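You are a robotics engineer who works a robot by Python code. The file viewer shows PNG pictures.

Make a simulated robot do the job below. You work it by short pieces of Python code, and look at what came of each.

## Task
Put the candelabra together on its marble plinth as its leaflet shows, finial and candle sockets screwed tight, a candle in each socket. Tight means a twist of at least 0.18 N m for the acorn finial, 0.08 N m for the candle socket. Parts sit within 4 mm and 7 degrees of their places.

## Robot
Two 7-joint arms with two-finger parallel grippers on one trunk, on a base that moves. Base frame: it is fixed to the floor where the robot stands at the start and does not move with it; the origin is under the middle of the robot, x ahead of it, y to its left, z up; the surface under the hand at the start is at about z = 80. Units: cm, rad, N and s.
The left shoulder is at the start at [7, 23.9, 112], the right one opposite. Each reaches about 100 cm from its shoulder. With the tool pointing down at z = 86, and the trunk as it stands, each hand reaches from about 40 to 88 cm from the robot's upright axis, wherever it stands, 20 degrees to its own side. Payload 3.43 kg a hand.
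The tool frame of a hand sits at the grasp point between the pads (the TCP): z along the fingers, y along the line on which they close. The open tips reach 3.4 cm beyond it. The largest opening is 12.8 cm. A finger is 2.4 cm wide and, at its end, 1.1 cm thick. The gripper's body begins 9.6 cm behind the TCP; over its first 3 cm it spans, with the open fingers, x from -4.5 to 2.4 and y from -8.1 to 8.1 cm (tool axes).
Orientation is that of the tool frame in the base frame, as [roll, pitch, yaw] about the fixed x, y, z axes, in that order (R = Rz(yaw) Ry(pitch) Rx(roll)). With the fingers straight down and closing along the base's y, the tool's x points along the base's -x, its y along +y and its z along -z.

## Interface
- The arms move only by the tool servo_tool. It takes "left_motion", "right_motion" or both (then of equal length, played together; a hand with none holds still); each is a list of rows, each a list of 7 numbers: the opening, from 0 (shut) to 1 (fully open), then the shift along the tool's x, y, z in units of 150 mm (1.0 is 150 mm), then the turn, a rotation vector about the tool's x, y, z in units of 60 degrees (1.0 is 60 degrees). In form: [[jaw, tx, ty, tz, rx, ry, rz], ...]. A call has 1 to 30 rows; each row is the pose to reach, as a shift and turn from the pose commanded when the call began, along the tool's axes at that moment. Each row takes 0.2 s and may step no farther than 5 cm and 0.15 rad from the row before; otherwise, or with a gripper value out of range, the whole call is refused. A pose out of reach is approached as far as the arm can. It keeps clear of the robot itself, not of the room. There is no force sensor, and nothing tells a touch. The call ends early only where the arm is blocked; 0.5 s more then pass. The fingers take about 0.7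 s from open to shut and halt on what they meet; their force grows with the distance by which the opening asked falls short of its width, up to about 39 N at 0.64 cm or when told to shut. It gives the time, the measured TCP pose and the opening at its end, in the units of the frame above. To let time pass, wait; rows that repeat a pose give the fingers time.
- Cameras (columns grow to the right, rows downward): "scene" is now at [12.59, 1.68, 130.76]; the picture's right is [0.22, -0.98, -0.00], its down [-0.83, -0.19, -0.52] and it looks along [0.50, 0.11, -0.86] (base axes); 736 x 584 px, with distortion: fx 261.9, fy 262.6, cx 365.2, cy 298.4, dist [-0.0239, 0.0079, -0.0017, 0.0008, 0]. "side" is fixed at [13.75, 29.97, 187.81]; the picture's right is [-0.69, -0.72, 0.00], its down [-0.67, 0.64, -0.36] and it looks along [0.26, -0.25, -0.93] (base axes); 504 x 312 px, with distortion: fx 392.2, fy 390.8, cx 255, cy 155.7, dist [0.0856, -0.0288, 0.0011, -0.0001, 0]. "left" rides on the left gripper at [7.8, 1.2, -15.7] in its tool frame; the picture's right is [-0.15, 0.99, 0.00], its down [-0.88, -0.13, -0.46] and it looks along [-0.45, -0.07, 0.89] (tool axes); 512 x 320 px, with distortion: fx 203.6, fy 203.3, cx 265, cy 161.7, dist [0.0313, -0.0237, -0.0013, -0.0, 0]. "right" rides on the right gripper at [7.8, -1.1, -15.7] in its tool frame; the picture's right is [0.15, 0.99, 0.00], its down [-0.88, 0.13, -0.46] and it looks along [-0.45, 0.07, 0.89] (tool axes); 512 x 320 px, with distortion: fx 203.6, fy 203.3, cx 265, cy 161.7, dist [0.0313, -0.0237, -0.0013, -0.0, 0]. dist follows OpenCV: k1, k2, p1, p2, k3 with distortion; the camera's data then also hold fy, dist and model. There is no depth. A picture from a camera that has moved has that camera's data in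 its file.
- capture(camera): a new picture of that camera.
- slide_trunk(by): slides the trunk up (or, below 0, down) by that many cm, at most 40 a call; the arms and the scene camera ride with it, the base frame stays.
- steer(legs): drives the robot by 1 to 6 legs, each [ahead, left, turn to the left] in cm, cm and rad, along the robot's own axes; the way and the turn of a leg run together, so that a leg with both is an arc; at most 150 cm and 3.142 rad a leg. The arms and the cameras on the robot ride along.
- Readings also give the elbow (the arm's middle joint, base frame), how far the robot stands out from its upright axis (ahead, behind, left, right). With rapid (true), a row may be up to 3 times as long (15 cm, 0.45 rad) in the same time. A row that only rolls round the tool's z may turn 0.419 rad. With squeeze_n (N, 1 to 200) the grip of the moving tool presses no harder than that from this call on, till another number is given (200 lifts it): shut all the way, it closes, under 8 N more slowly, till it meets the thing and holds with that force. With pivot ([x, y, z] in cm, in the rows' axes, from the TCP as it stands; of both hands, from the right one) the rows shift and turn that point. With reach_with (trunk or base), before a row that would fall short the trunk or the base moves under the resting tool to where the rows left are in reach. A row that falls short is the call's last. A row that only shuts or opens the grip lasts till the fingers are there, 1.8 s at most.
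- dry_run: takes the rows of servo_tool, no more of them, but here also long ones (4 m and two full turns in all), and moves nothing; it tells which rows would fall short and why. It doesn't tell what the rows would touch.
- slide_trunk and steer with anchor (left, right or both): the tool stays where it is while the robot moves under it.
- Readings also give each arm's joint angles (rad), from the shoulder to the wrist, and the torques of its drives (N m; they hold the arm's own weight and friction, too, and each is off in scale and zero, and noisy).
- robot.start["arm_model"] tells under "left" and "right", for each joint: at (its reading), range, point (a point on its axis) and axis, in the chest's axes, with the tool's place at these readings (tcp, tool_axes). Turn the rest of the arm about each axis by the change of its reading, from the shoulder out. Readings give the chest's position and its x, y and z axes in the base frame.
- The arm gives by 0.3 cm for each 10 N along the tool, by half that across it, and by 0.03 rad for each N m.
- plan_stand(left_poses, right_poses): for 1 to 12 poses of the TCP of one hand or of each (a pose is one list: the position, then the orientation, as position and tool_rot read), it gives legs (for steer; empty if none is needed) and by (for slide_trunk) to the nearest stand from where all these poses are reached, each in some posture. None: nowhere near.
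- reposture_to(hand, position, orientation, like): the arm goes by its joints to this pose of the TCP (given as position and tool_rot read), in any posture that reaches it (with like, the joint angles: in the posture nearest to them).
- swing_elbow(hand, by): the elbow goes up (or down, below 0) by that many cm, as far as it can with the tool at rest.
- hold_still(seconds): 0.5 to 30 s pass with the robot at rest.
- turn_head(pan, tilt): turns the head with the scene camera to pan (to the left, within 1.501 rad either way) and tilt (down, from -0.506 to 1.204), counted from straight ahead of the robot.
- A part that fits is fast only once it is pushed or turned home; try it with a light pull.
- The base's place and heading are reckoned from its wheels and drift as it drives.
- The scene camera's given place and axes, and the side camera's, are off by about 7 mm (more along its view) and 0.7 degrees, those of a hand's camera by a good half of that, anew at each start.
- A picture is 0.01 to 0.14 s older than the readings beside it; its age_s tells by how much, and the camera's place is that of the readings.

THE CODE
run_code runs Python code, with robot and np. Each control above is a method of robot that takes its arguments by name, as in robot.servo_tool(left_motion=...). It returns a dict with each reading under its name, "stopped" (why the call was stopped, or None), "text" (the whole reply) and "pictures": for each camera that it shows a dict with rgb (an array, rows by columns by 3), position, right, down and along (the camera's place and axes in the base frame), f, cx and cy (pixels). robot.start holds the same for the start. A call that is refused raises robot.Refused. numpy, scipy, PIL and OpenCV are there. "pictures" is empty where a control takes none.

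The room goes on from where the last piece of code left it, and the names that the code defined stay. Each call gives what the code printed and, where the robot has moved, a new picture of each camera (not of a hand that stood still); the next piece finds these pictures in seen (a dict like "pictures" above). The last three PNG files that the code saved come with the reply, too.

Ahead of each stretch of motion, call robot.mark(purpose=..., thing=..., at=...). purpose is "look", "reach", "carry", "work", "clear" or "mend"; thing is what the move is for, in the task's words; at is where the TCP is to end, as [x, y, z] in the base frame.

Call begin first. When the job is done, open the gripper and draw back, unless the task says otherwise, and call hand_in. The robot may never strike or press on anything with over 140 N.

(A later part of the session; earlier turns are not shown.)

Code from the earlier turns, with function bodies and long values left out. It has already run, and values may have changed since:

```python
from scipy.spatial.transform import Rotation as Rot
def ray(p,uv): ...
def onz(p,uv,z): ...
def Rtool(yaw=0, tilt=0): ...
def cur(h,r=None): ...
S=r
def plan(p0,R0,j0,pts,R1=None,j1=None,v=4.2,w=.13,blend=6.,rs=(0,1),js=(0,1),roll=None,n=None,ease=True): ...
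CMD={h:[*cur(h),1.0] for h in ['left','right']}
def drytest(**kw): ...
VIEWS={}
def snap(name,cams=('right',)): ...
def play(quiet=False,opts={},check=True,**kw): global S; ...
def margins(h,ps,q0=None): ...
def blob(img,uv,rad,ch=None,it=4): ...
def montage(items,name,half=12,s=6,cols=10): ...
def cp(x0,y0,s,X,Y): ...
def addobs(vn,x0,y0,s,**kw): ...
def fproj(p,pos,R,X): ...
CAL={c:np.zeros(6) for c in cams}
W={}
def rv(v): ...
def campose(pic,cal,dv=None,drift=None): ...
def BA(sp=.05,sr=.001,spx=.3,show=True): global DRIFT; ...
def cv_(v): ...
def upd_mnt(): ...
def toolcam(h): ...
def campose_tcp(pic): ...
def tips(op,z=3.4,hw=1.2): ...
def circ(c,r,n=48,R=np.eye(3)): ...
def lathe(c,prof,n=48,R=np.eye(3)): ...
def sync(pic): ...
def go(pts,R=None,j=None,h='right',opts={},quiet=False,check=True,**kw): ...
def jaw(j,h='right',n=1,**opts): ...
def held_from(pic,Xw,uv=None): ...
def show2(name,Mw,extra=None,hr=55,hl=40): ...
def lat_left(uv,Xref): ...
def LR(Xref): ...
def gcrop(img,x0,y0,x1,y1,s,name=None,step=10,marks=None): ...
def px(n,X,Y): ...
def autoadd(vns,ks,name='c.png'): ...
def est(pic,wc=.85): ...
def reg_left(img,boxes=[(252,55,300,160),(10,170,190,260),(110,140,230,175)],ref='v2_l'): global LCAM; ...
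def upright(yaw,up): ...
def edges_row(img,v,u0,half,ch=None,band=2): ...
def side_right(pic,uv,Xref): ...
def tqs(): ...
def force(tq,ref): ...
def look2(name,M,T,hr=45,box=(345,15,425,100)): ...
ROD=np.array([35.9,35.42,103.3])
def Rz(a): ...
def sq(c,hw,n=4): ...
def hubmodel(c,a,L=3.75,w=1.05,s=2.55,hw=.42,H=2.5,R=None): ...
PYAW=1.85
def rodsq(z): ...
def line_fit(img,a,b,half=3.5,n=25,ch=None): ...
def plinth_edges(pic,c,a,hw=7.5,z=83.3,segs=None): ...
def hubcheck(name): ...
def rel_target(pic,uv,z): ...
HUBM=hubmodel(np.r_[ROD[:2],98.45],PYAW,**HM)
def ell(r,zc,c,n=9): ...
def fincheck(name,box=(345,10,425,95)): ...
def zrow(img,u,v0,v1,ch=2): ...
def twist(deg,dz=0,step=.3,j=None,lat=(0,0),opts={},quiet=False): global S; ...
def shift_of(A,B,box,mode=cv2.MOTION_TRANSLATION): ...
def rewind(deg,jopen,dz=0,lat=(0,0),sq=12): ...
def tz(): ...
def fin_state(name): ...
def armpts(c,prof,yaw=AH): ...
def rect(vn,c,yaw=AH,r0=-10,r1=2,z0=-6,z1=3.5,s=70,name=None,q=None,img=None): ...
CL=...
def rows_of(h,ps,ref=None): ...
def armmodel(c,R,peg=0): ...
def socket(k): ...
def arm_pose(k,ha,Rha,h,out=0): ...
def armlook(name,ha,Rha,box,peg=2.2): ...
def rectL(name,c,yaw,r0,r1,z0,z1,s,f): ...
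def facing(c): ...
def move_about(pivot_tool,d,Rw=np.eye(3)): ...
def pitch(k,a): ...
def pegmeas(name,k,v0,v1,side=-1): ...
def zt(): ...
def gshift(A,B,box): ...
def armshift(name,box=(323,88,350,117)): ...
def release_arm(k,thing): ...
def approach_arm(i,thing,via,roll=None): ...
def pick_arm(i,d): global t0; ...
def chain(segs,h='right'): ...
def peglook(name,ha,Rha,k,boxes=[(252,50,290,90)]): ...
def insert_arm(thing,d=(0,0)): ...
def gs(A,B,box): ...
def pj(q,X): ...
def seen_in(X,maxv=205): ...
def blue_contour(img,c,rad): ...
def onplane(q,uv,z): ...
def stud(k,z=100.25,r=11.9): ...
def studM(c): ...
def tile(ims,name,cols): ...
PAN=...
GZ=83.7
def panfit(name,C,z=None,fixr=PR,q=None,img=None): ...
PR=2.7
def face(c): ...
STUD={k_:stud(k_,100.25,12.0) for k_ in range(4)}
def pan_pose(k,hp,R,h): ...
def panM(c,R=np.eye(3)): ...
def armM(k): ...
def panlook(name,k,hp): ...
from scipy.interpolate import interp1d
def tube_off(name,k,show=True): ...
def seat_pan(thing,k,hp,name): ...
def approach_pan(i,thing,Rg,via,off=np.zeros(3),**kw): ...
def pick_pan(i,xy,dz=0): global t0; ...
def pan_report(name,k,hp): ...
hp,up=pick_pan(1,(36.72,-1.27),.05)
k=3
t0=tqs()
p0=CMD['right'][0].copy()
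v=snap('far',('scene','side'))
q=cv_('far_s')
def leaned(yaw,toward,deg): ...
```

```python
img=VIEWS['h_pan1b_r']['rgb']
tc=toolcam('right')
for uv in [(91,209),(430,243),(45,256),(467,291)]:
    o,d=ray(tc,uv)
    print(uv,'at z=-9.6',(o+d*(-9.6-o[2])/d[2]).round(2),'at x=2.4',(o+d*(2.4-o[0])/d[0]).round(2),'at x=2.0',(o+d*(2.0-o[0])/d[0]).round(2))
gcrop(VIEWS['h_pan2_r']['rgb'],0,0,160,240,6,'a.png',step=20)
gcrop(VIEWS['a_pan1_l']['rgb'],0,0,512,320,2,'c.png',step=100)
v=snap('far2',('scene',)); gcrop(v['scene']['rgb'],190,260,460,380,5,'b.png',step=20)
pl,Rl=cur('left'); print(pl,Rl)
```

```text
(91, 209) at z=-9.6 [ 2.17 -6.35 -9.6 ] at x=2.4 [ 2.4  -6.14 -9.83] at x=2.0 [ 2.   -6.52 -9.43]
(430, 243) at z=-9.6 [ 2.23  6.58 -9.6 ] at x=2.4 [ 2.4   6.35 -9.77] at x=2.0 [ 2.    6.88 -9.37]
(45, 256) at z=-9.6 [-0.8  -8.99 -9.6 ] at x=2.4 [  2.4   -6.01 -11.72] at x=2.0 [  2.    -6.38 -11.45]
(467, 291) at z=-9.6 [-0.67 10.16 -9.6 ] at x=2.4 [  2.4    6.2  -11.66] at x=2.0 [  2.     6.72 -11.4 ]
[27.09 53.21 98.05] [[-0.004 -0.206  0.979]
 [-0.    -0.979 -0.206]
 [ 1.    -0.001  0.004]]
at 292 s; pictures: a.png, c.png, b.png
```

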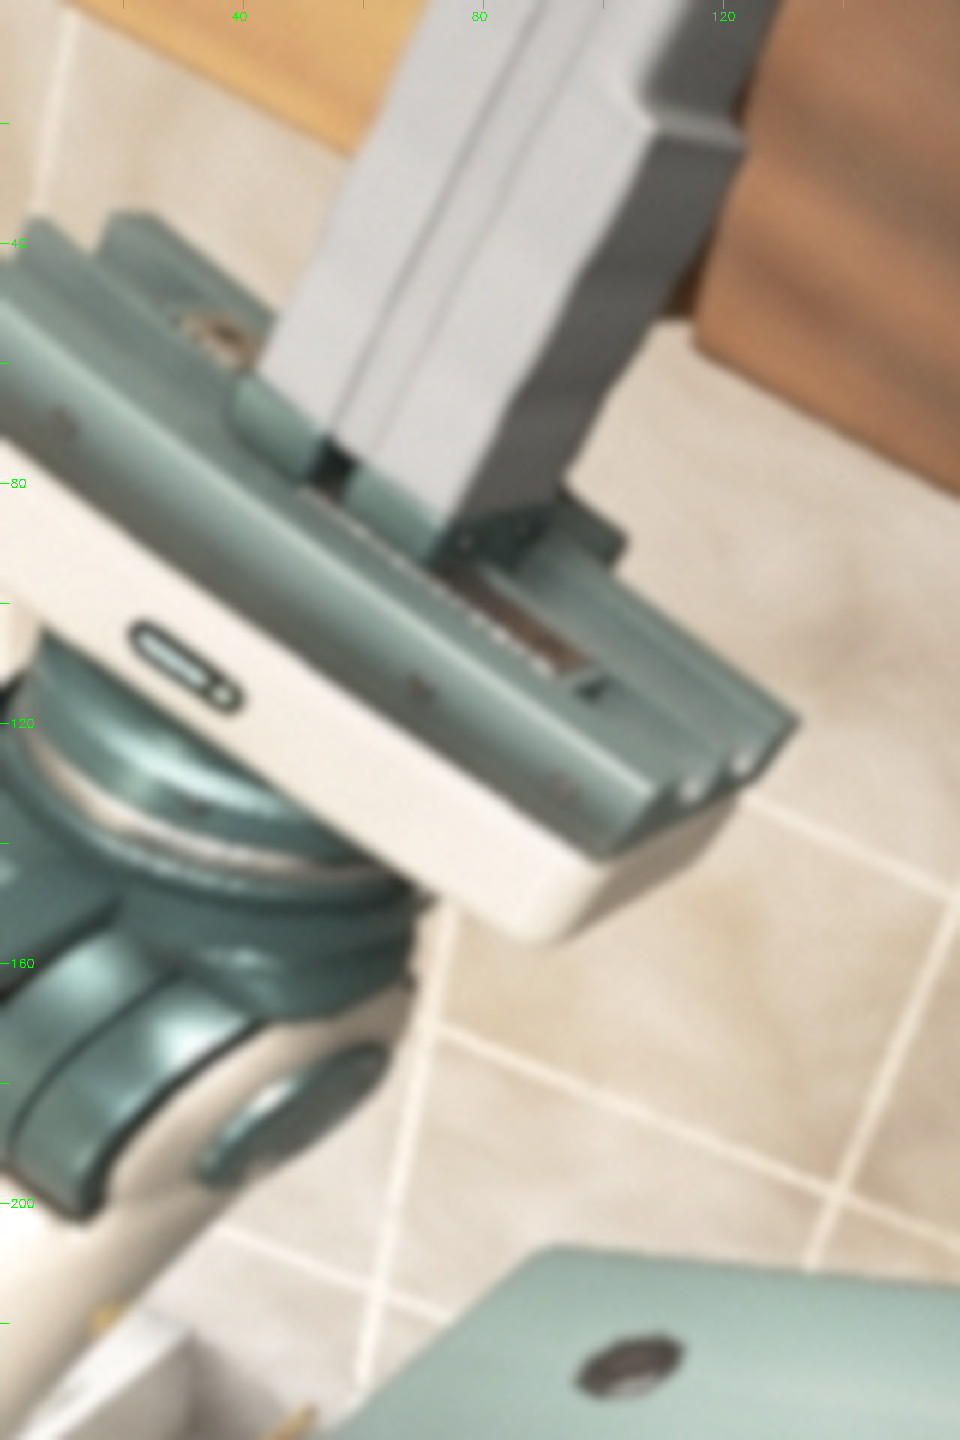

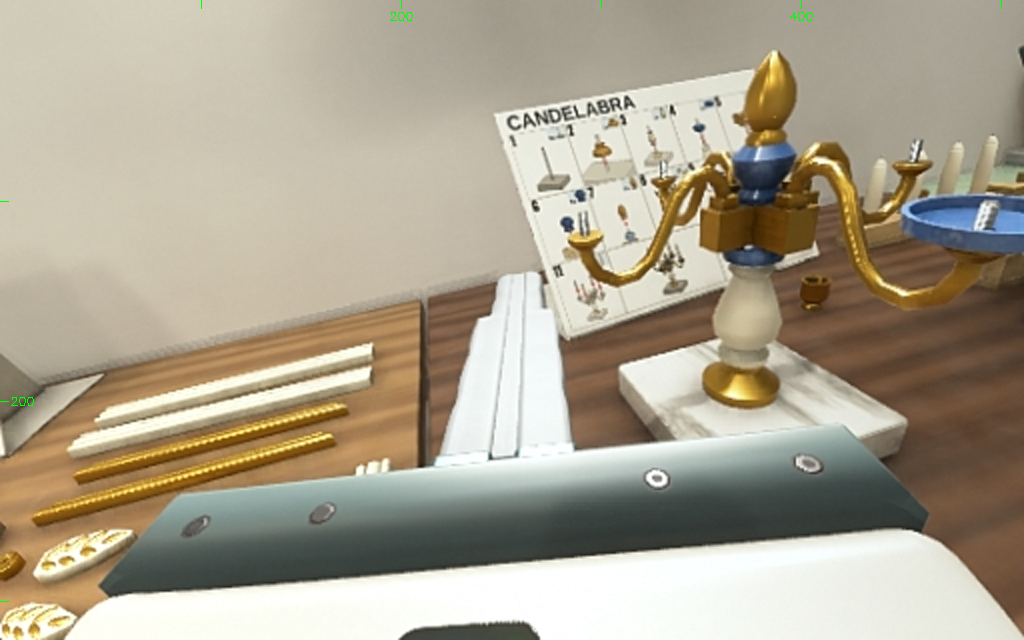

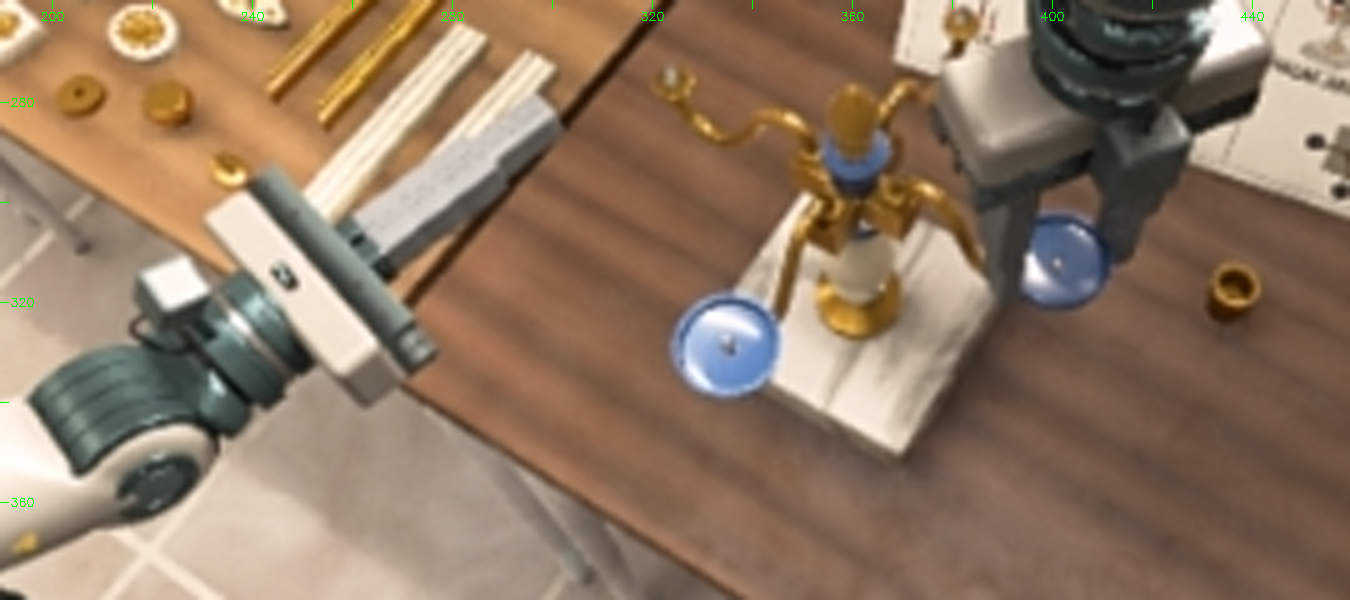

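```python
from scipy.spatial import cKDTree
def boxpts(x0,x1,y0,y1,z0,z1,s=.6):
    g=[np.linspace(a,b,max(2,int(abs(b-a)/s)+1)) for a,b in((x0,x1),(y0,y1),(z0,z1))]
    G=np.stack(np.meshgrid(*g,indexing='ij'),-1); m=np.zeros(G.shape[:3],bool); m[[0,-1]]=True; m[:,[0,-1]]=True; m[:,:,[0,-1]]=True
    return G[m]
def cylpts(c,r,z0,z1,s=.5): return np.vstack([circ(np.r_[c[0],c[1],z],r,max(8,int(6.3*r/s))) for z in np.linspace(z0,z1,max(2,int((z1-z0)/s)+1))]+[circ(np.r_[c[0],c[1],z1],r/2,8)])
BODY=np.vstack([boxpts(-2.4,2.4,-6.6,6.6,-14.3,-9.6),boxpts(-4.6,-2.4,-2.2,2.2,-15,-9.3),cylpts((0,0),4.2,-20,-14.3,.8),cylpts((0,0),5.8,-29,-19,.8),boxpts(5.5,10.2,-3.3,1.2,-19.5,-14.8)])
def handpts(j):
    o=j*12.8/2; F=np.vstack([boxpts(-1.2,1.2,o,o+1.1,0,3.5,.4),boxpts(-1.3,1.3,o,o+1.75,-9.6,0.2,.5)])
    return np.vstack([BODY,F,F*[1,-1,1]])
a,b,c_,d_=W['leaf_r'],W['leaf_l'],W['leaf_tl'],W['leaf_tr']
uu,vv=np.meshgrid(np.linspace(0,1,85),np.linspace(0,1,62)); uu=uu.reshape(-1,1);vv=vv.reshape(-1,1)
OBST={'leaflet':(a*(1-uu)+b*uu)*(1-vv)+(d_*(1-uu)+c_*uu)*vv,'wall':boxpts(84,84.1,-50,60,80,135,1.)}
CAND={1:np.array([62.99,-5.2,92.4]),2:np.array([63.3,-12.28,92.4]),3:np.array([63.52,-19.3,92.4]),4:np.array([63.77,-26.33,92.4])}
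for i,c in CAND.items(): OBST['cand%d'%i]=cylpts(c,1.05,83,92.6)
OBST['column']=np.vstack([cylpts(ROD,1.8,98,102),cylpts(ROD,1.4,102,105.3),cylpts(ROD,.6,105.3,106.8)])
Cc=np.array([[r,0,z] for r,z in CL])+[9.4,0,.95]; s_=np.r_[0,np.cumsum(np.linalg.norm(np.diff(Cc,axis=0),axis=1))]; Cc=interp1d(s_,Cc,axis=0)(np.linspace(0,s_[-1],50))
for k_ in range(4):
    T=np.vstack([Cc+o for o in np.vstack([np.eye(3),-np.eye(3)])*.45]); OBST['arm%d'%k_]=socket(k_)+(T+[.1,0,.1])@Rz(PYAW+90*k_).T
    OBST['stud%d'%k_]=cylpts(STUD[k_],.3,98.7,100.3)
OBST['lefthand']=CMD['left'][0]+handpts(0)@CMD['left'][1].T
def panpts(k): return cylpts(STUD[k],2.72,99.1,99.9)
OBST['pan2']=panpts(2)
def clear(ps,skip=(),held=None,st=None):
    st=st or CMD['right']; seq=[st]+list(ps); res={}; P=[]
    for (p0,R0,j0),(p1,R1,j1) in zip(seq[:-1],seq[1:]):
        H=handpts(max(j0,j1,0) if held is None else held[0]/12.8)
        if held is not None: H=np.vstack([H,held[1]])
        for f in (.33,.67,1): P.append((p0+H@R0.T)*(1-f)+(p1+H@R1.T)*f)
    n=[len(x) for x in P]; idx=np.repeat(np.arange(len(P))//3,n); P=np.vstack(P)
    for nm,O in OBST.items():
        if nm in skip: continue
        d=cKDTree(O).query(P,distance_upper_bound=5)[0]; i=d.argmin()
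        if d[i]<4: res[nm]=(round(float(d[i]),1),int(idx[i]))
    return res
PAN[3]=np.array([76.95,-2.6,81.07]); PAN[4]=np.array([73.27,-14.95,81.07])
Rg=Rtool(12,0); p0=np.r_[CMD['right'][0][:2],102.5]; pg=np.r_[PAN[4][:2],GZ]
via=[p0+[0,0,4.2],[50,3,105],[69,-12,101.5],pg+[0,0,11]]
st=[p0,CMD['right'][1],6.5/12.8]
ps=plan(*st,via+[pg+[0,0,4]],Rg,7.2/12.8,blend=3.5,rs=(.1,.85),js=(.35,.7),roll=-2.4,w=.14); print(len(ps),clear(ps,st=st),drytest(right=ps))
```

```text
24 {'arm3': (3.1, 0), 'stud3': (2.5, 2)} every row is in reach
at 292 s; pictures: scene, side
```

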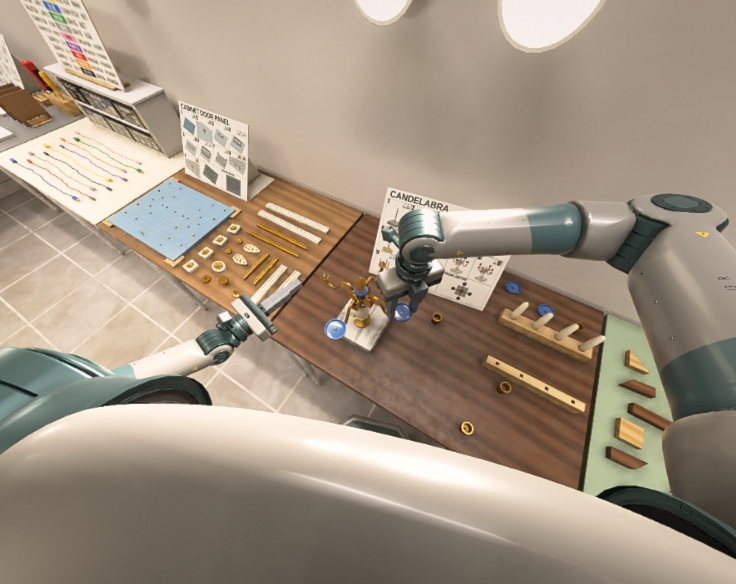

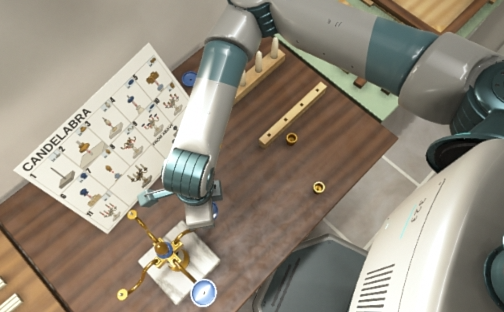

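```python
seat_pan('second drip pan',3,hp,'s_pan1'); OBST['pan3']=panpts(3)
p0=CMD['right'][0].copy(); via[0]=p0+[0,0,4.2]
X,pc=approach_pan(4,'third drip pan',Rg,via,rs=(.1,.85),roll=-2.4,w=.14)
```

```text
seat [ 0.3 -0.6  2.5] 102.57 102.54
right t 294.7 p [ 36.21  23.32 102.56] err [ 0.05 -0.05  0.05] rerr [-0.002 -0.002  0.   ] open 6.52 chest z 139.97 
    q [1.356, 0.311, -1.73, 2.046, -1.861, 1.47, 1.159] tq [26.24, -0.56, 7.45, 2.04, 0.35, 0.17, -0.12]
24 [46.3, 45.2, 44.3, 43.9, 43.6, 43.6, 43.7, 44.0, 44.4, 45.3, 46.6, 48.3, 50.1, 52.0, 54.0, 56.0, 58.1, 60.3, 62.5, 64.6, 66.9, 69.0, 70.1, 70.6]
right t 301.1 p [ 73.11 -15.22  87.76] err [-0.16 -0.27  0.06] rerr [ 0.003 -0.001  0.003] open 7.14 chest z 140.12 
    q [1.223, 0.805, -1.808, 1.014, -1.52, 1.025, -2.775] tq [27.02, 5.89, 5.06, -1.49, 0.24, 0.15, -0.1]
[ 73.408 -14.888  81.07 ] 0.013 48 from tcp [ 0.234  0.269 -6.603] cam-cmd [-0.096 -0.207 -0.027]
at 301 s; pictures: scene, right, left, side, a.png, b.png
```

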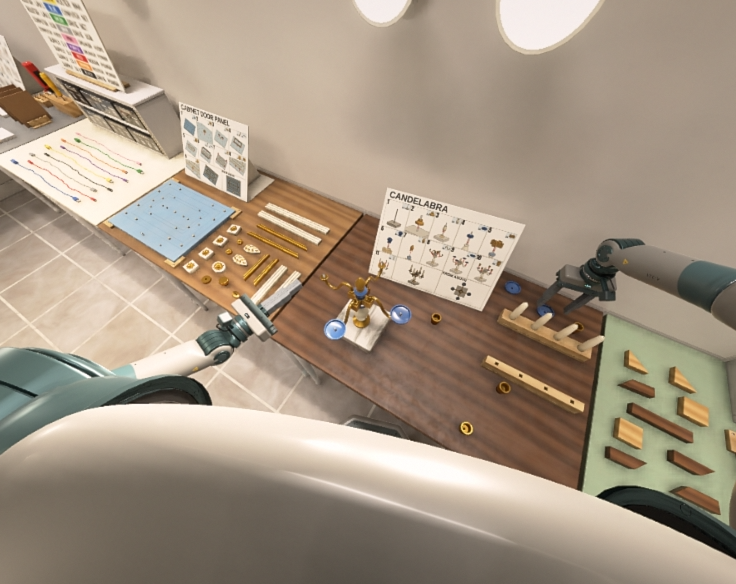

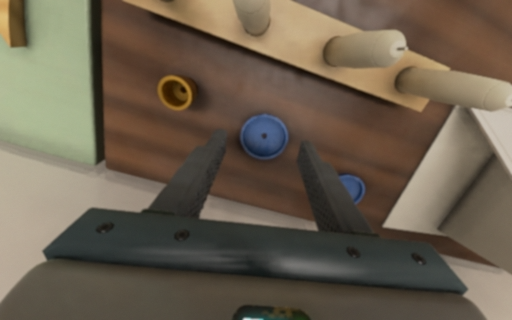

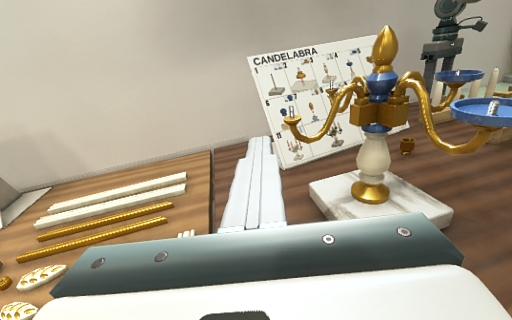

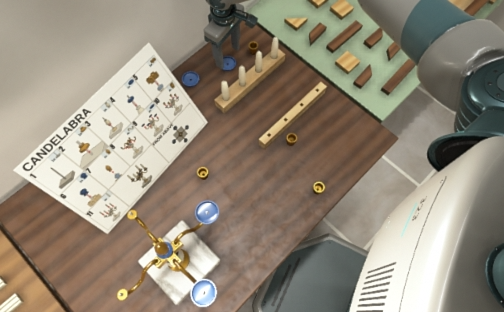

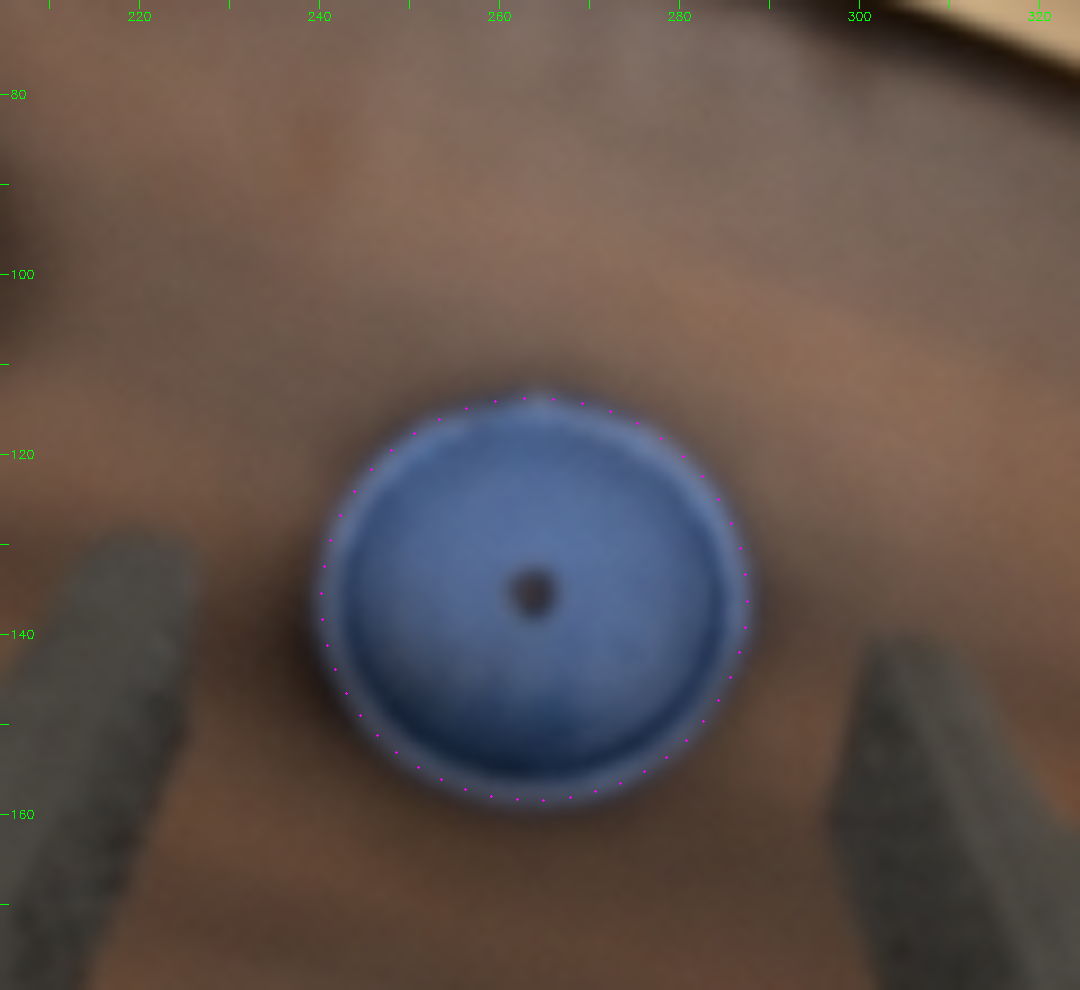

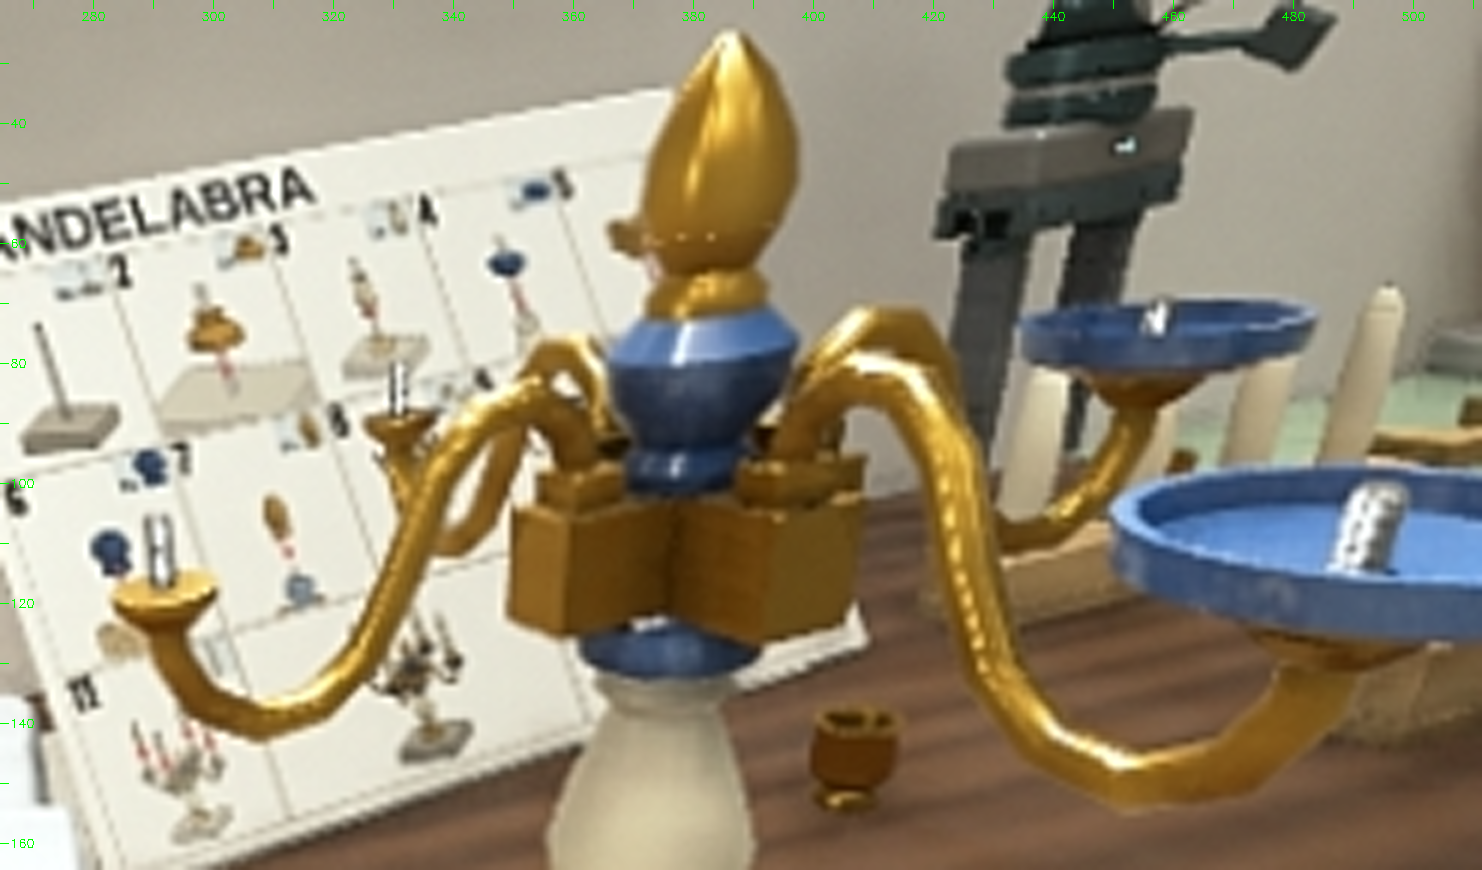

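```python
q=cv_('a_pan4_r')
print('leaflet foot',[onz(q,u,80.2).round(1) for u in [(381,227),(457,104),(440,229),(495,165)]], 'pan3',panfit('a_pan4_r',PAN[3],81.07,PR)[:2])
hp,up=pick_pan(4,(73.48,-14.76),0)
assert 5<S['right_opening']<5.6
k=0; Rg=upright(45,up); ph=pan_pose(k,hp,Rg,.4); p0=CMD['right'][0].copy()
robot.mark(purpose='carry',thing='third drip pan',at=list(map(float,pan_pose(k,hp,Rg,-1.5))))
HP=(5.3,cylpts((0,0),2.7,2.6,3.8))
ps=chain([([p0+[-.3,0,15],[60,-4,103],[50,20,107],ph+[.2,-1,2]],Rg,None,dict(blend=4.5,rs=(.45,.92))),([ph+[0,0,.8],ph],None,None,dict(v=.8,blend=.5,ease=False))])
cl=clear(ps,held=HP); print(len(ps),cl)
assert all(d>1.5 for n,(d,i) in cl.items() if n not in('stud0',))
play(right=ps); t0=tqs()
v=pan_report('h_pan4',k,hp)
```

```text
leaflet foot [array([81.3,  6.7, 80.2]), array([62.9,  3.9, 80.2]), array([78.6, 15.5, 80.2]), array([67.2, 14.4, 80.2])] pan3 (array([77.052, -2.457, 81.07 ]), np.float64(0.024))
right t 304.4 p [ 73.41 -14.77  83.79] err [-0.07 -0.01  0.09] rerr [ 0.004  0.003 -0.002] open 5.24 chest z 140.12 
    q [1.152, 0.735, -1.787, 0.876, -1.491, 0.99, -2.847] tq [26.96, 7.35, 4.86, -1.45, 0.34, 0.13, -0.09]
[-0.2 -0.1  0.3]
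hole px [262.506 146.03 ]
hp [-0.032  0.028  3.436]
23 {'arm0': (2.5, 22), 'stud0': (1.1, 22)}
right t 309.6 p [ 47.85  35.82 104.56] err [-0.06  0.04  0.14] rerr [-0.002 -0.005  0.   ] open 5.24 chest z 139.66 
    q [1.503, 0.087, -1.782, 1.443, -1.616, 1.342, -2.204] tq [29.42, -0.27, 7.41, -0.11, 0.31, 0.05, 0.01]
(array([ 0.36, -0.21], dtype=float32), 0.99)
hole - stud (cam) [-0.055  0.084  0.867] (tcp) [-0.048  0.034  0.874] rg [-0.463 -0.886  0.   ]
hole px [262.756 145.39 ] hole-stud [-0.117  0.044  0.867] tube [-0.    0.01 -0.02 -0.04 -0.04 -0.03 -0.01  0.01  0.04  0.03  0.04  0.09  0.08  0.08  0.11  0.16  0.15] tangential off -0.017 tg [-0.03  1.    0.  ]
at 310 s; pictures: scene, right, left, side, a.png, b.png
```

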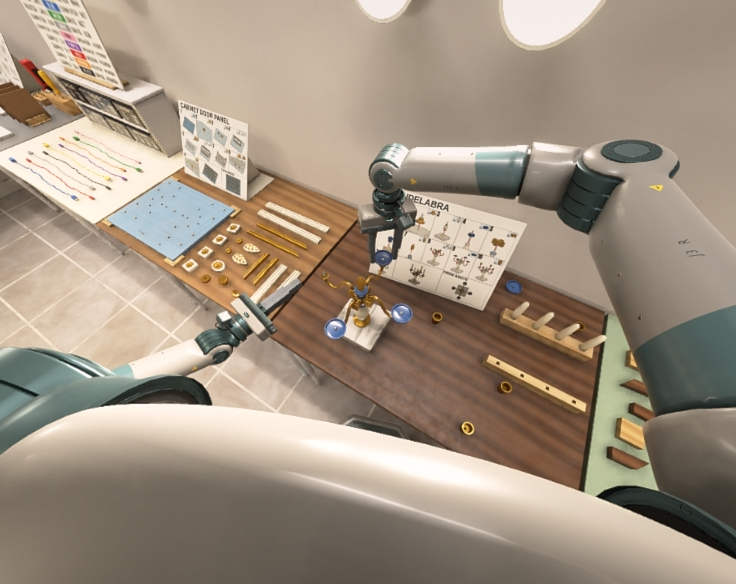

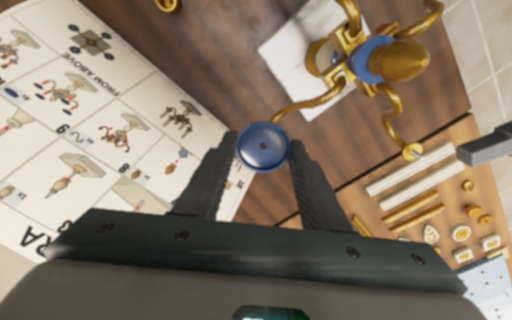

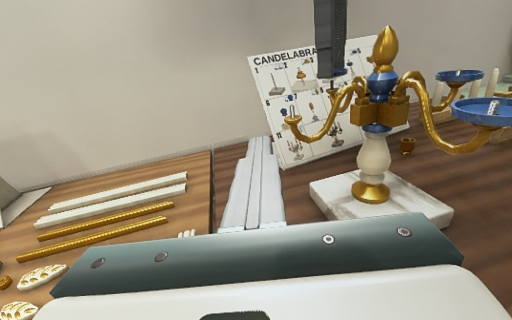

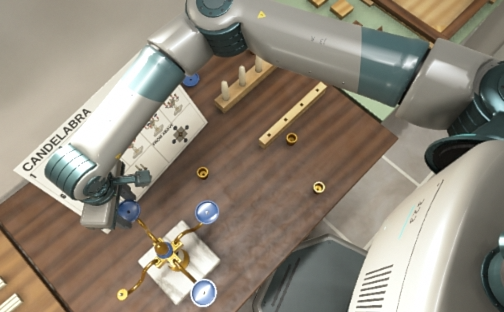

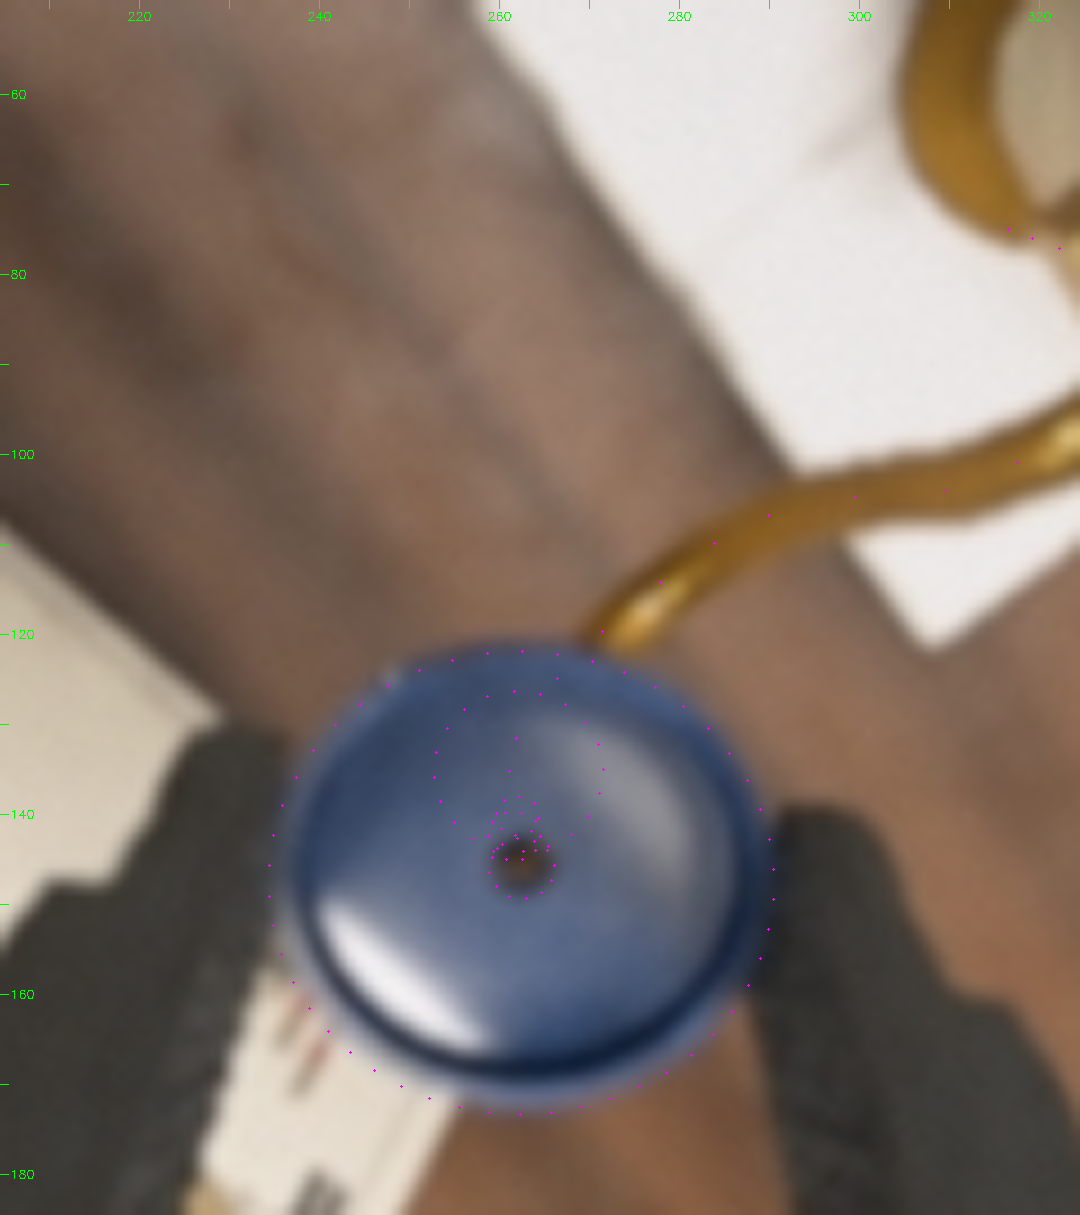

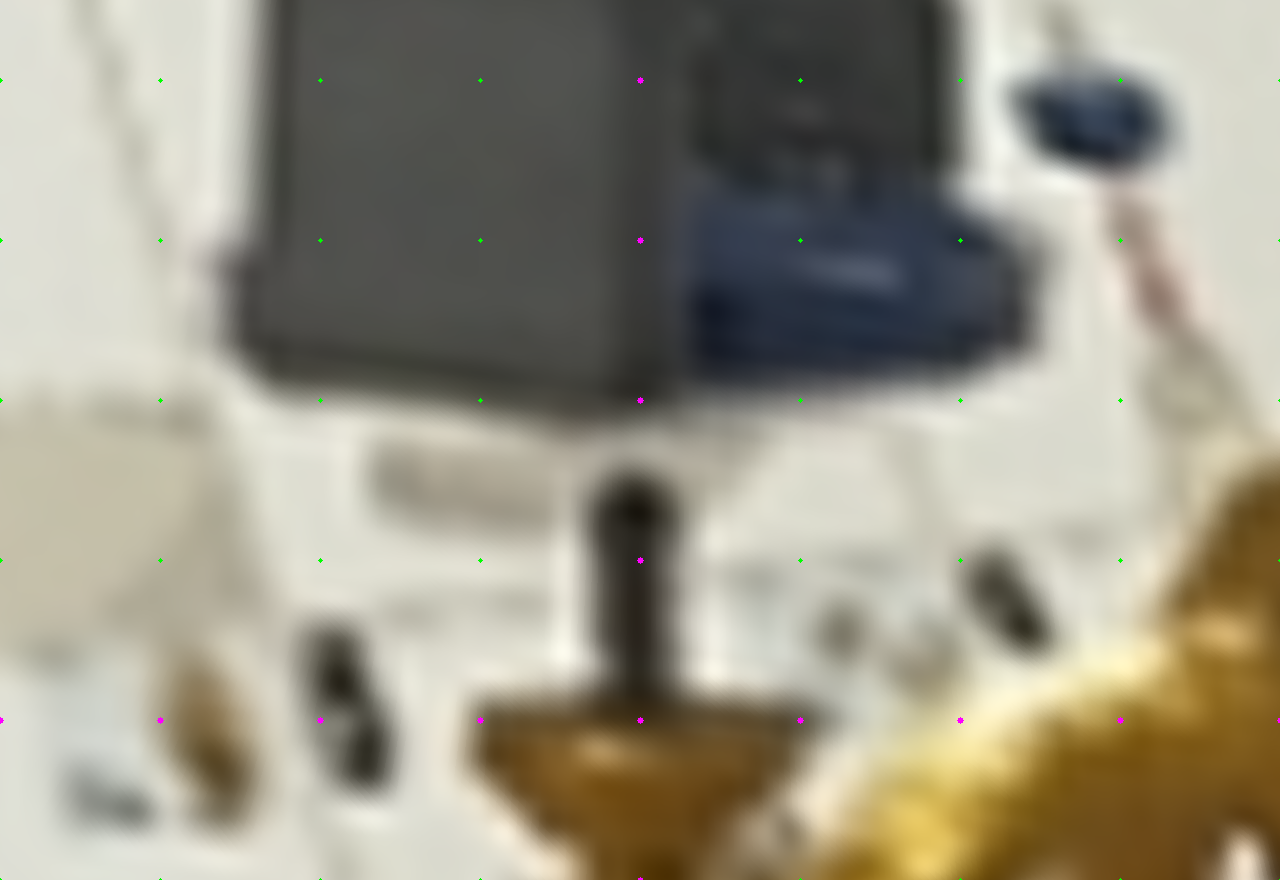

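```python
n='h_pan4_r'; q=cv_(n)
M=np.vstack([HUBM,lathe(np.r_[ROD[:2],101.1],[(1.78,0),(.15,5.7)],24),circ(np.r_[STUD[1][:2],98.75],1.1,24),circ(STUD[1],.3,10)]+[armM(i) for i in range(4)])
gcrop(VIEWS[n]['rgb'],295,15,440,170,8,'a.png',marks=pj(q,M))
print(DRIFT)
```

```text
[-0.053 -0.018  0.003]
at 310 s; pictures: a.png
```

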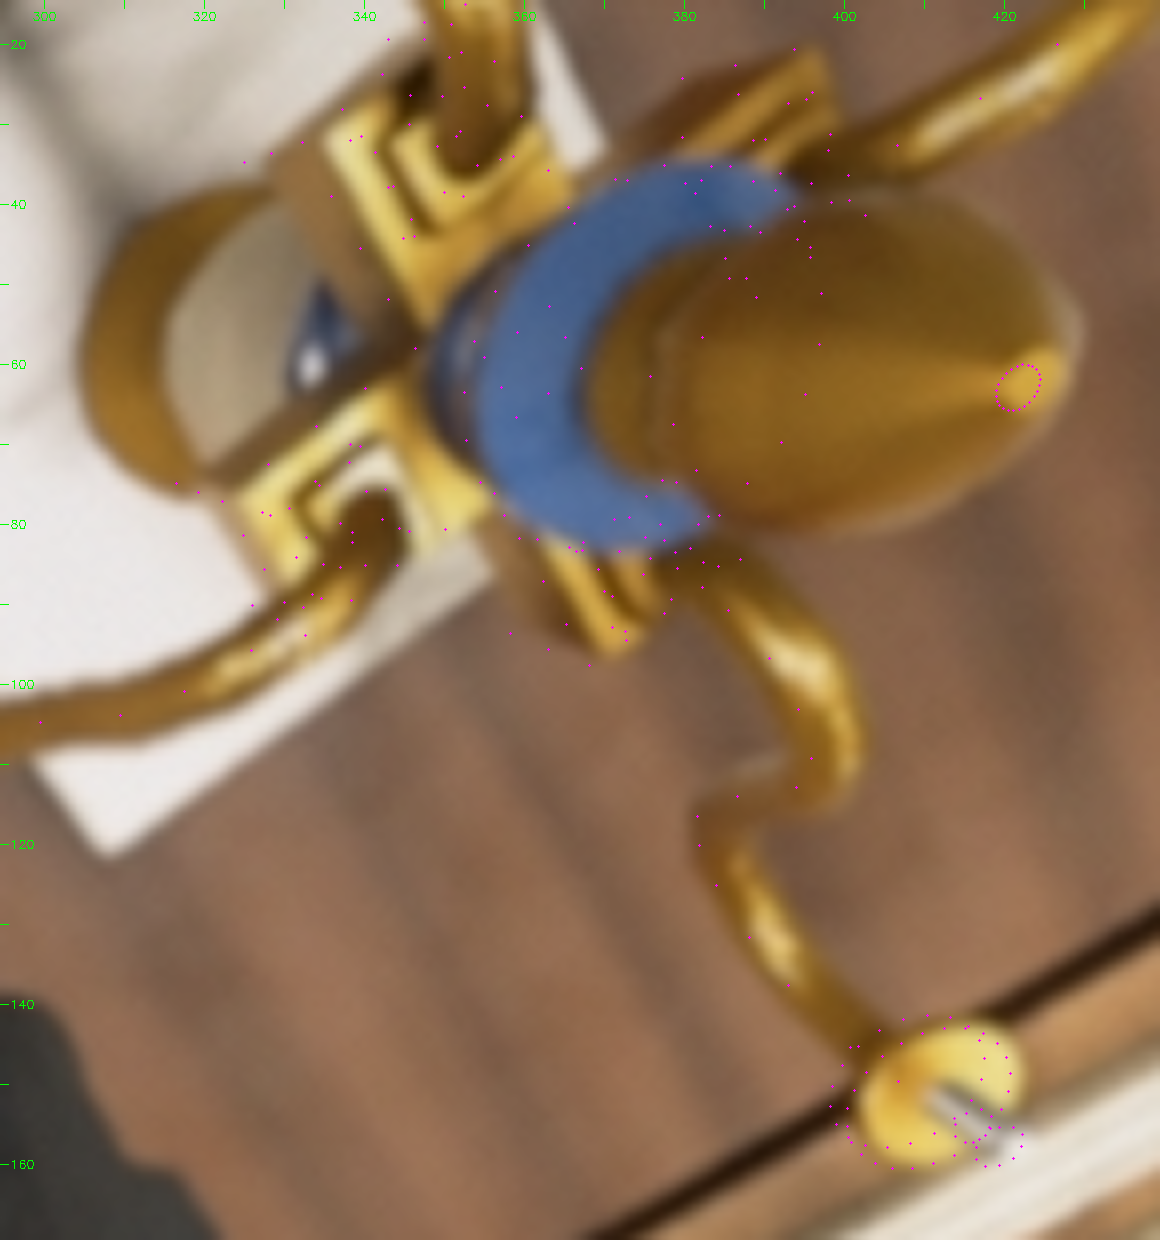

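```python
p0=CMD['right'][0].copy()
go([p0+[-.01,-.02,-.95]],n=3,ease=False)
v=pan_report('h_pan4b',k,hp); print(force(tqs(),t0))
```

```text
right t 311.5 p [ 47.94  35.77 103.59] err [0.04 0.01 0.12] rerr [-0.    -0.006  0.   ] open 5.24 chest z 139.65 
    q [1.489, 0.087, -1.791, 1.443, -1.628, 1.332, -2.203] tq [30.61, -0.06, 8.12, 0.25, 0.3, 0.14, -0.06]
(array([ 0.38, -0.3 ], dtype=float32), 0.987)
hole - stud (cam) [ 0.038 -0.082 -0.061] (tcp) [ 0.047 -0.011 -0.096] rg [-0.463 -0.886  0.   ]
hole px [262.092 143.98 ] hole-stud [-0.063 -0.283 -0.061] tube [0.02 0.02 0.02 0.01 0.02 0.02 0.02 0.05 0.07 0.07 0.05 0.08 0.08 0.07 0.1  0.13] tangential off -0.344 tg [-0.03  1.    0.  ]
[ 0.1  0.4 -2.4]
at 312 s; pictures: scene, right, side, a.png, b.png
```

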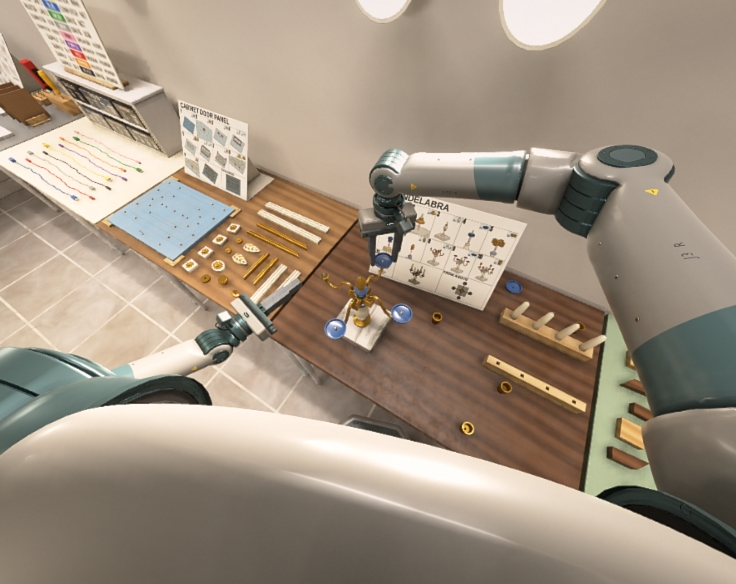

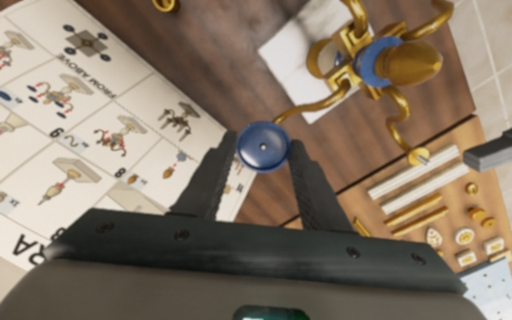

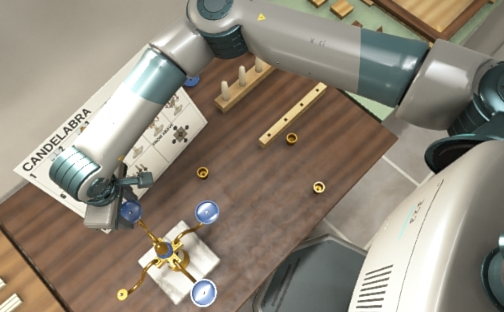

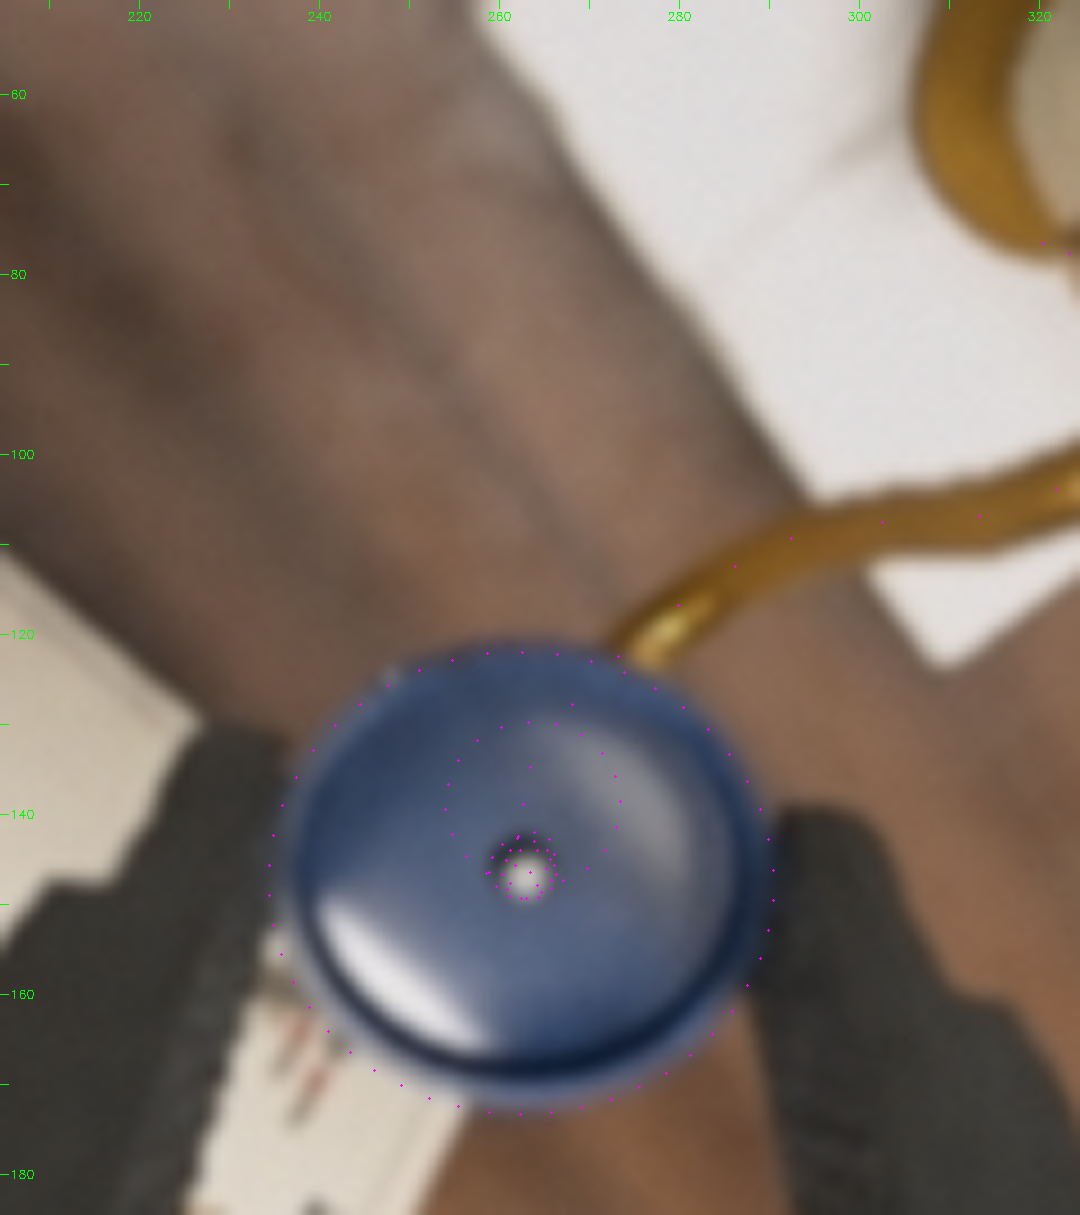

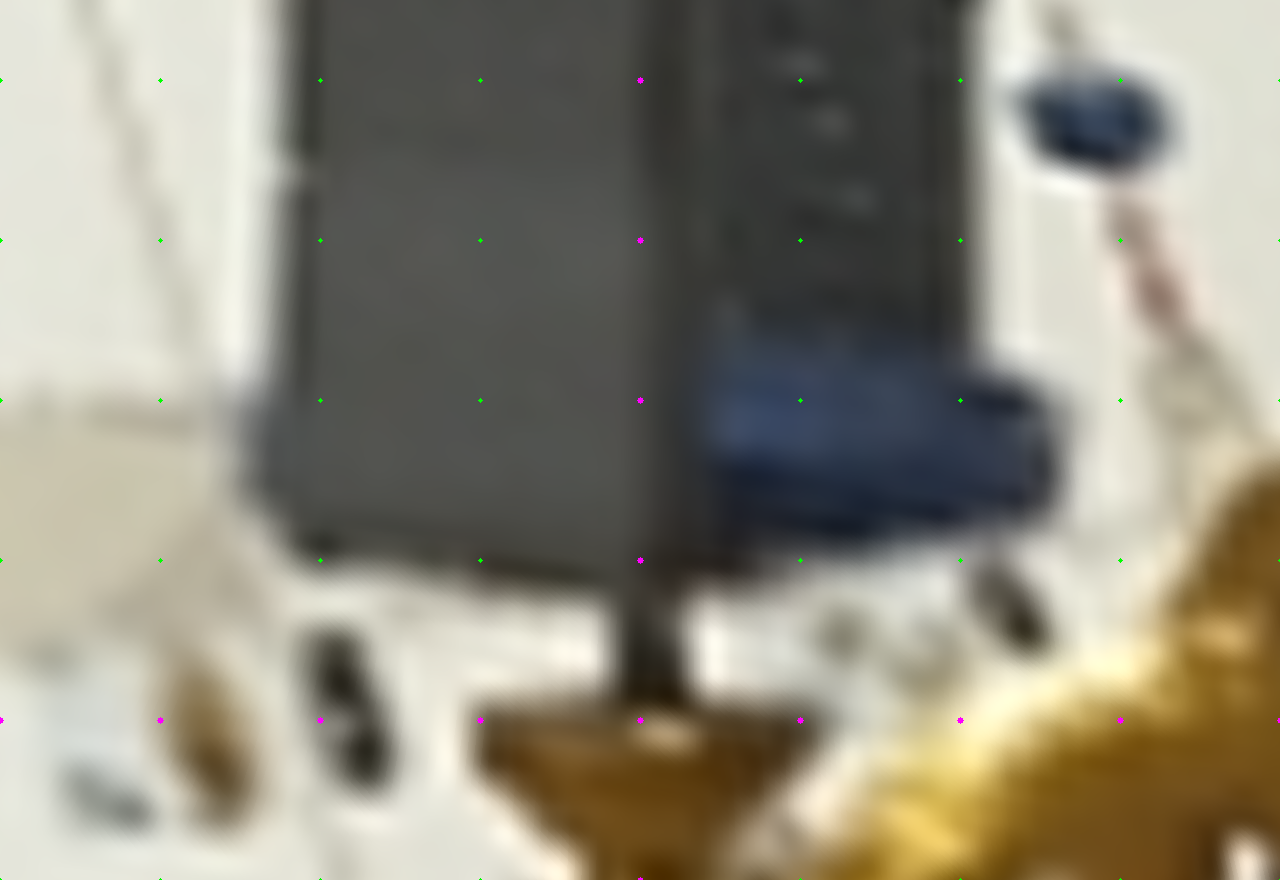

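```python
PAN[3]=np.array([77.02,-2.5,81.07]); OBST['pan0']=panpts(0)
OBST['leafstand']=np.vstack([boxpts(66,79,14,15,80,88),boxpts(63,81.3,4.5,6.7,80,80.3)[:0]])
R3=Rtool(18,12); pg3=np.r_[PAN[3][:2],80.8]-R3[:,2]*3.01; print(pg3)
p0=np.r_[CMD['right'][0][:2],102.5]; st=[p0,CMD['right'][1],6.5/12.8]
via=[p0+[0,0,4.2],[52,18,106],[64,-4,102.5],pg3-R3[:,2]*14+[0,-1.5,0],pg3-R3[:,2]*4]
ps=plan(*st,via,R3,7.2/12.8,blend=4,rs=(.1,.6),js=(.35,.7),w=.13); print(len(ps),clear(ps+[(pg3,R3,.55)],st=st),drytest(right=ps+[(pg3,R3,.55)]),margins('right',ps))
```

```text
[76.425 -2.693 83.744]
18 {'leaflet': (2.1, 18), 'cand1': (3.5, 18), 'cand2': (4.0, 18), 'arm0': (2.6, 0), 'stud0': (2.5, 2), 'pan0': (0.5, 0)} every row is in reach [62.7, 61.3, 58.8, 56.1, 53.6, 51.7, 50.6, 50.1, 50.0, 50.3, 51.0, 53.0, 56.6, 60.6, 64.1, 66.5, 68.2, 68.9]
at 312 s; pictures: scene, side
```

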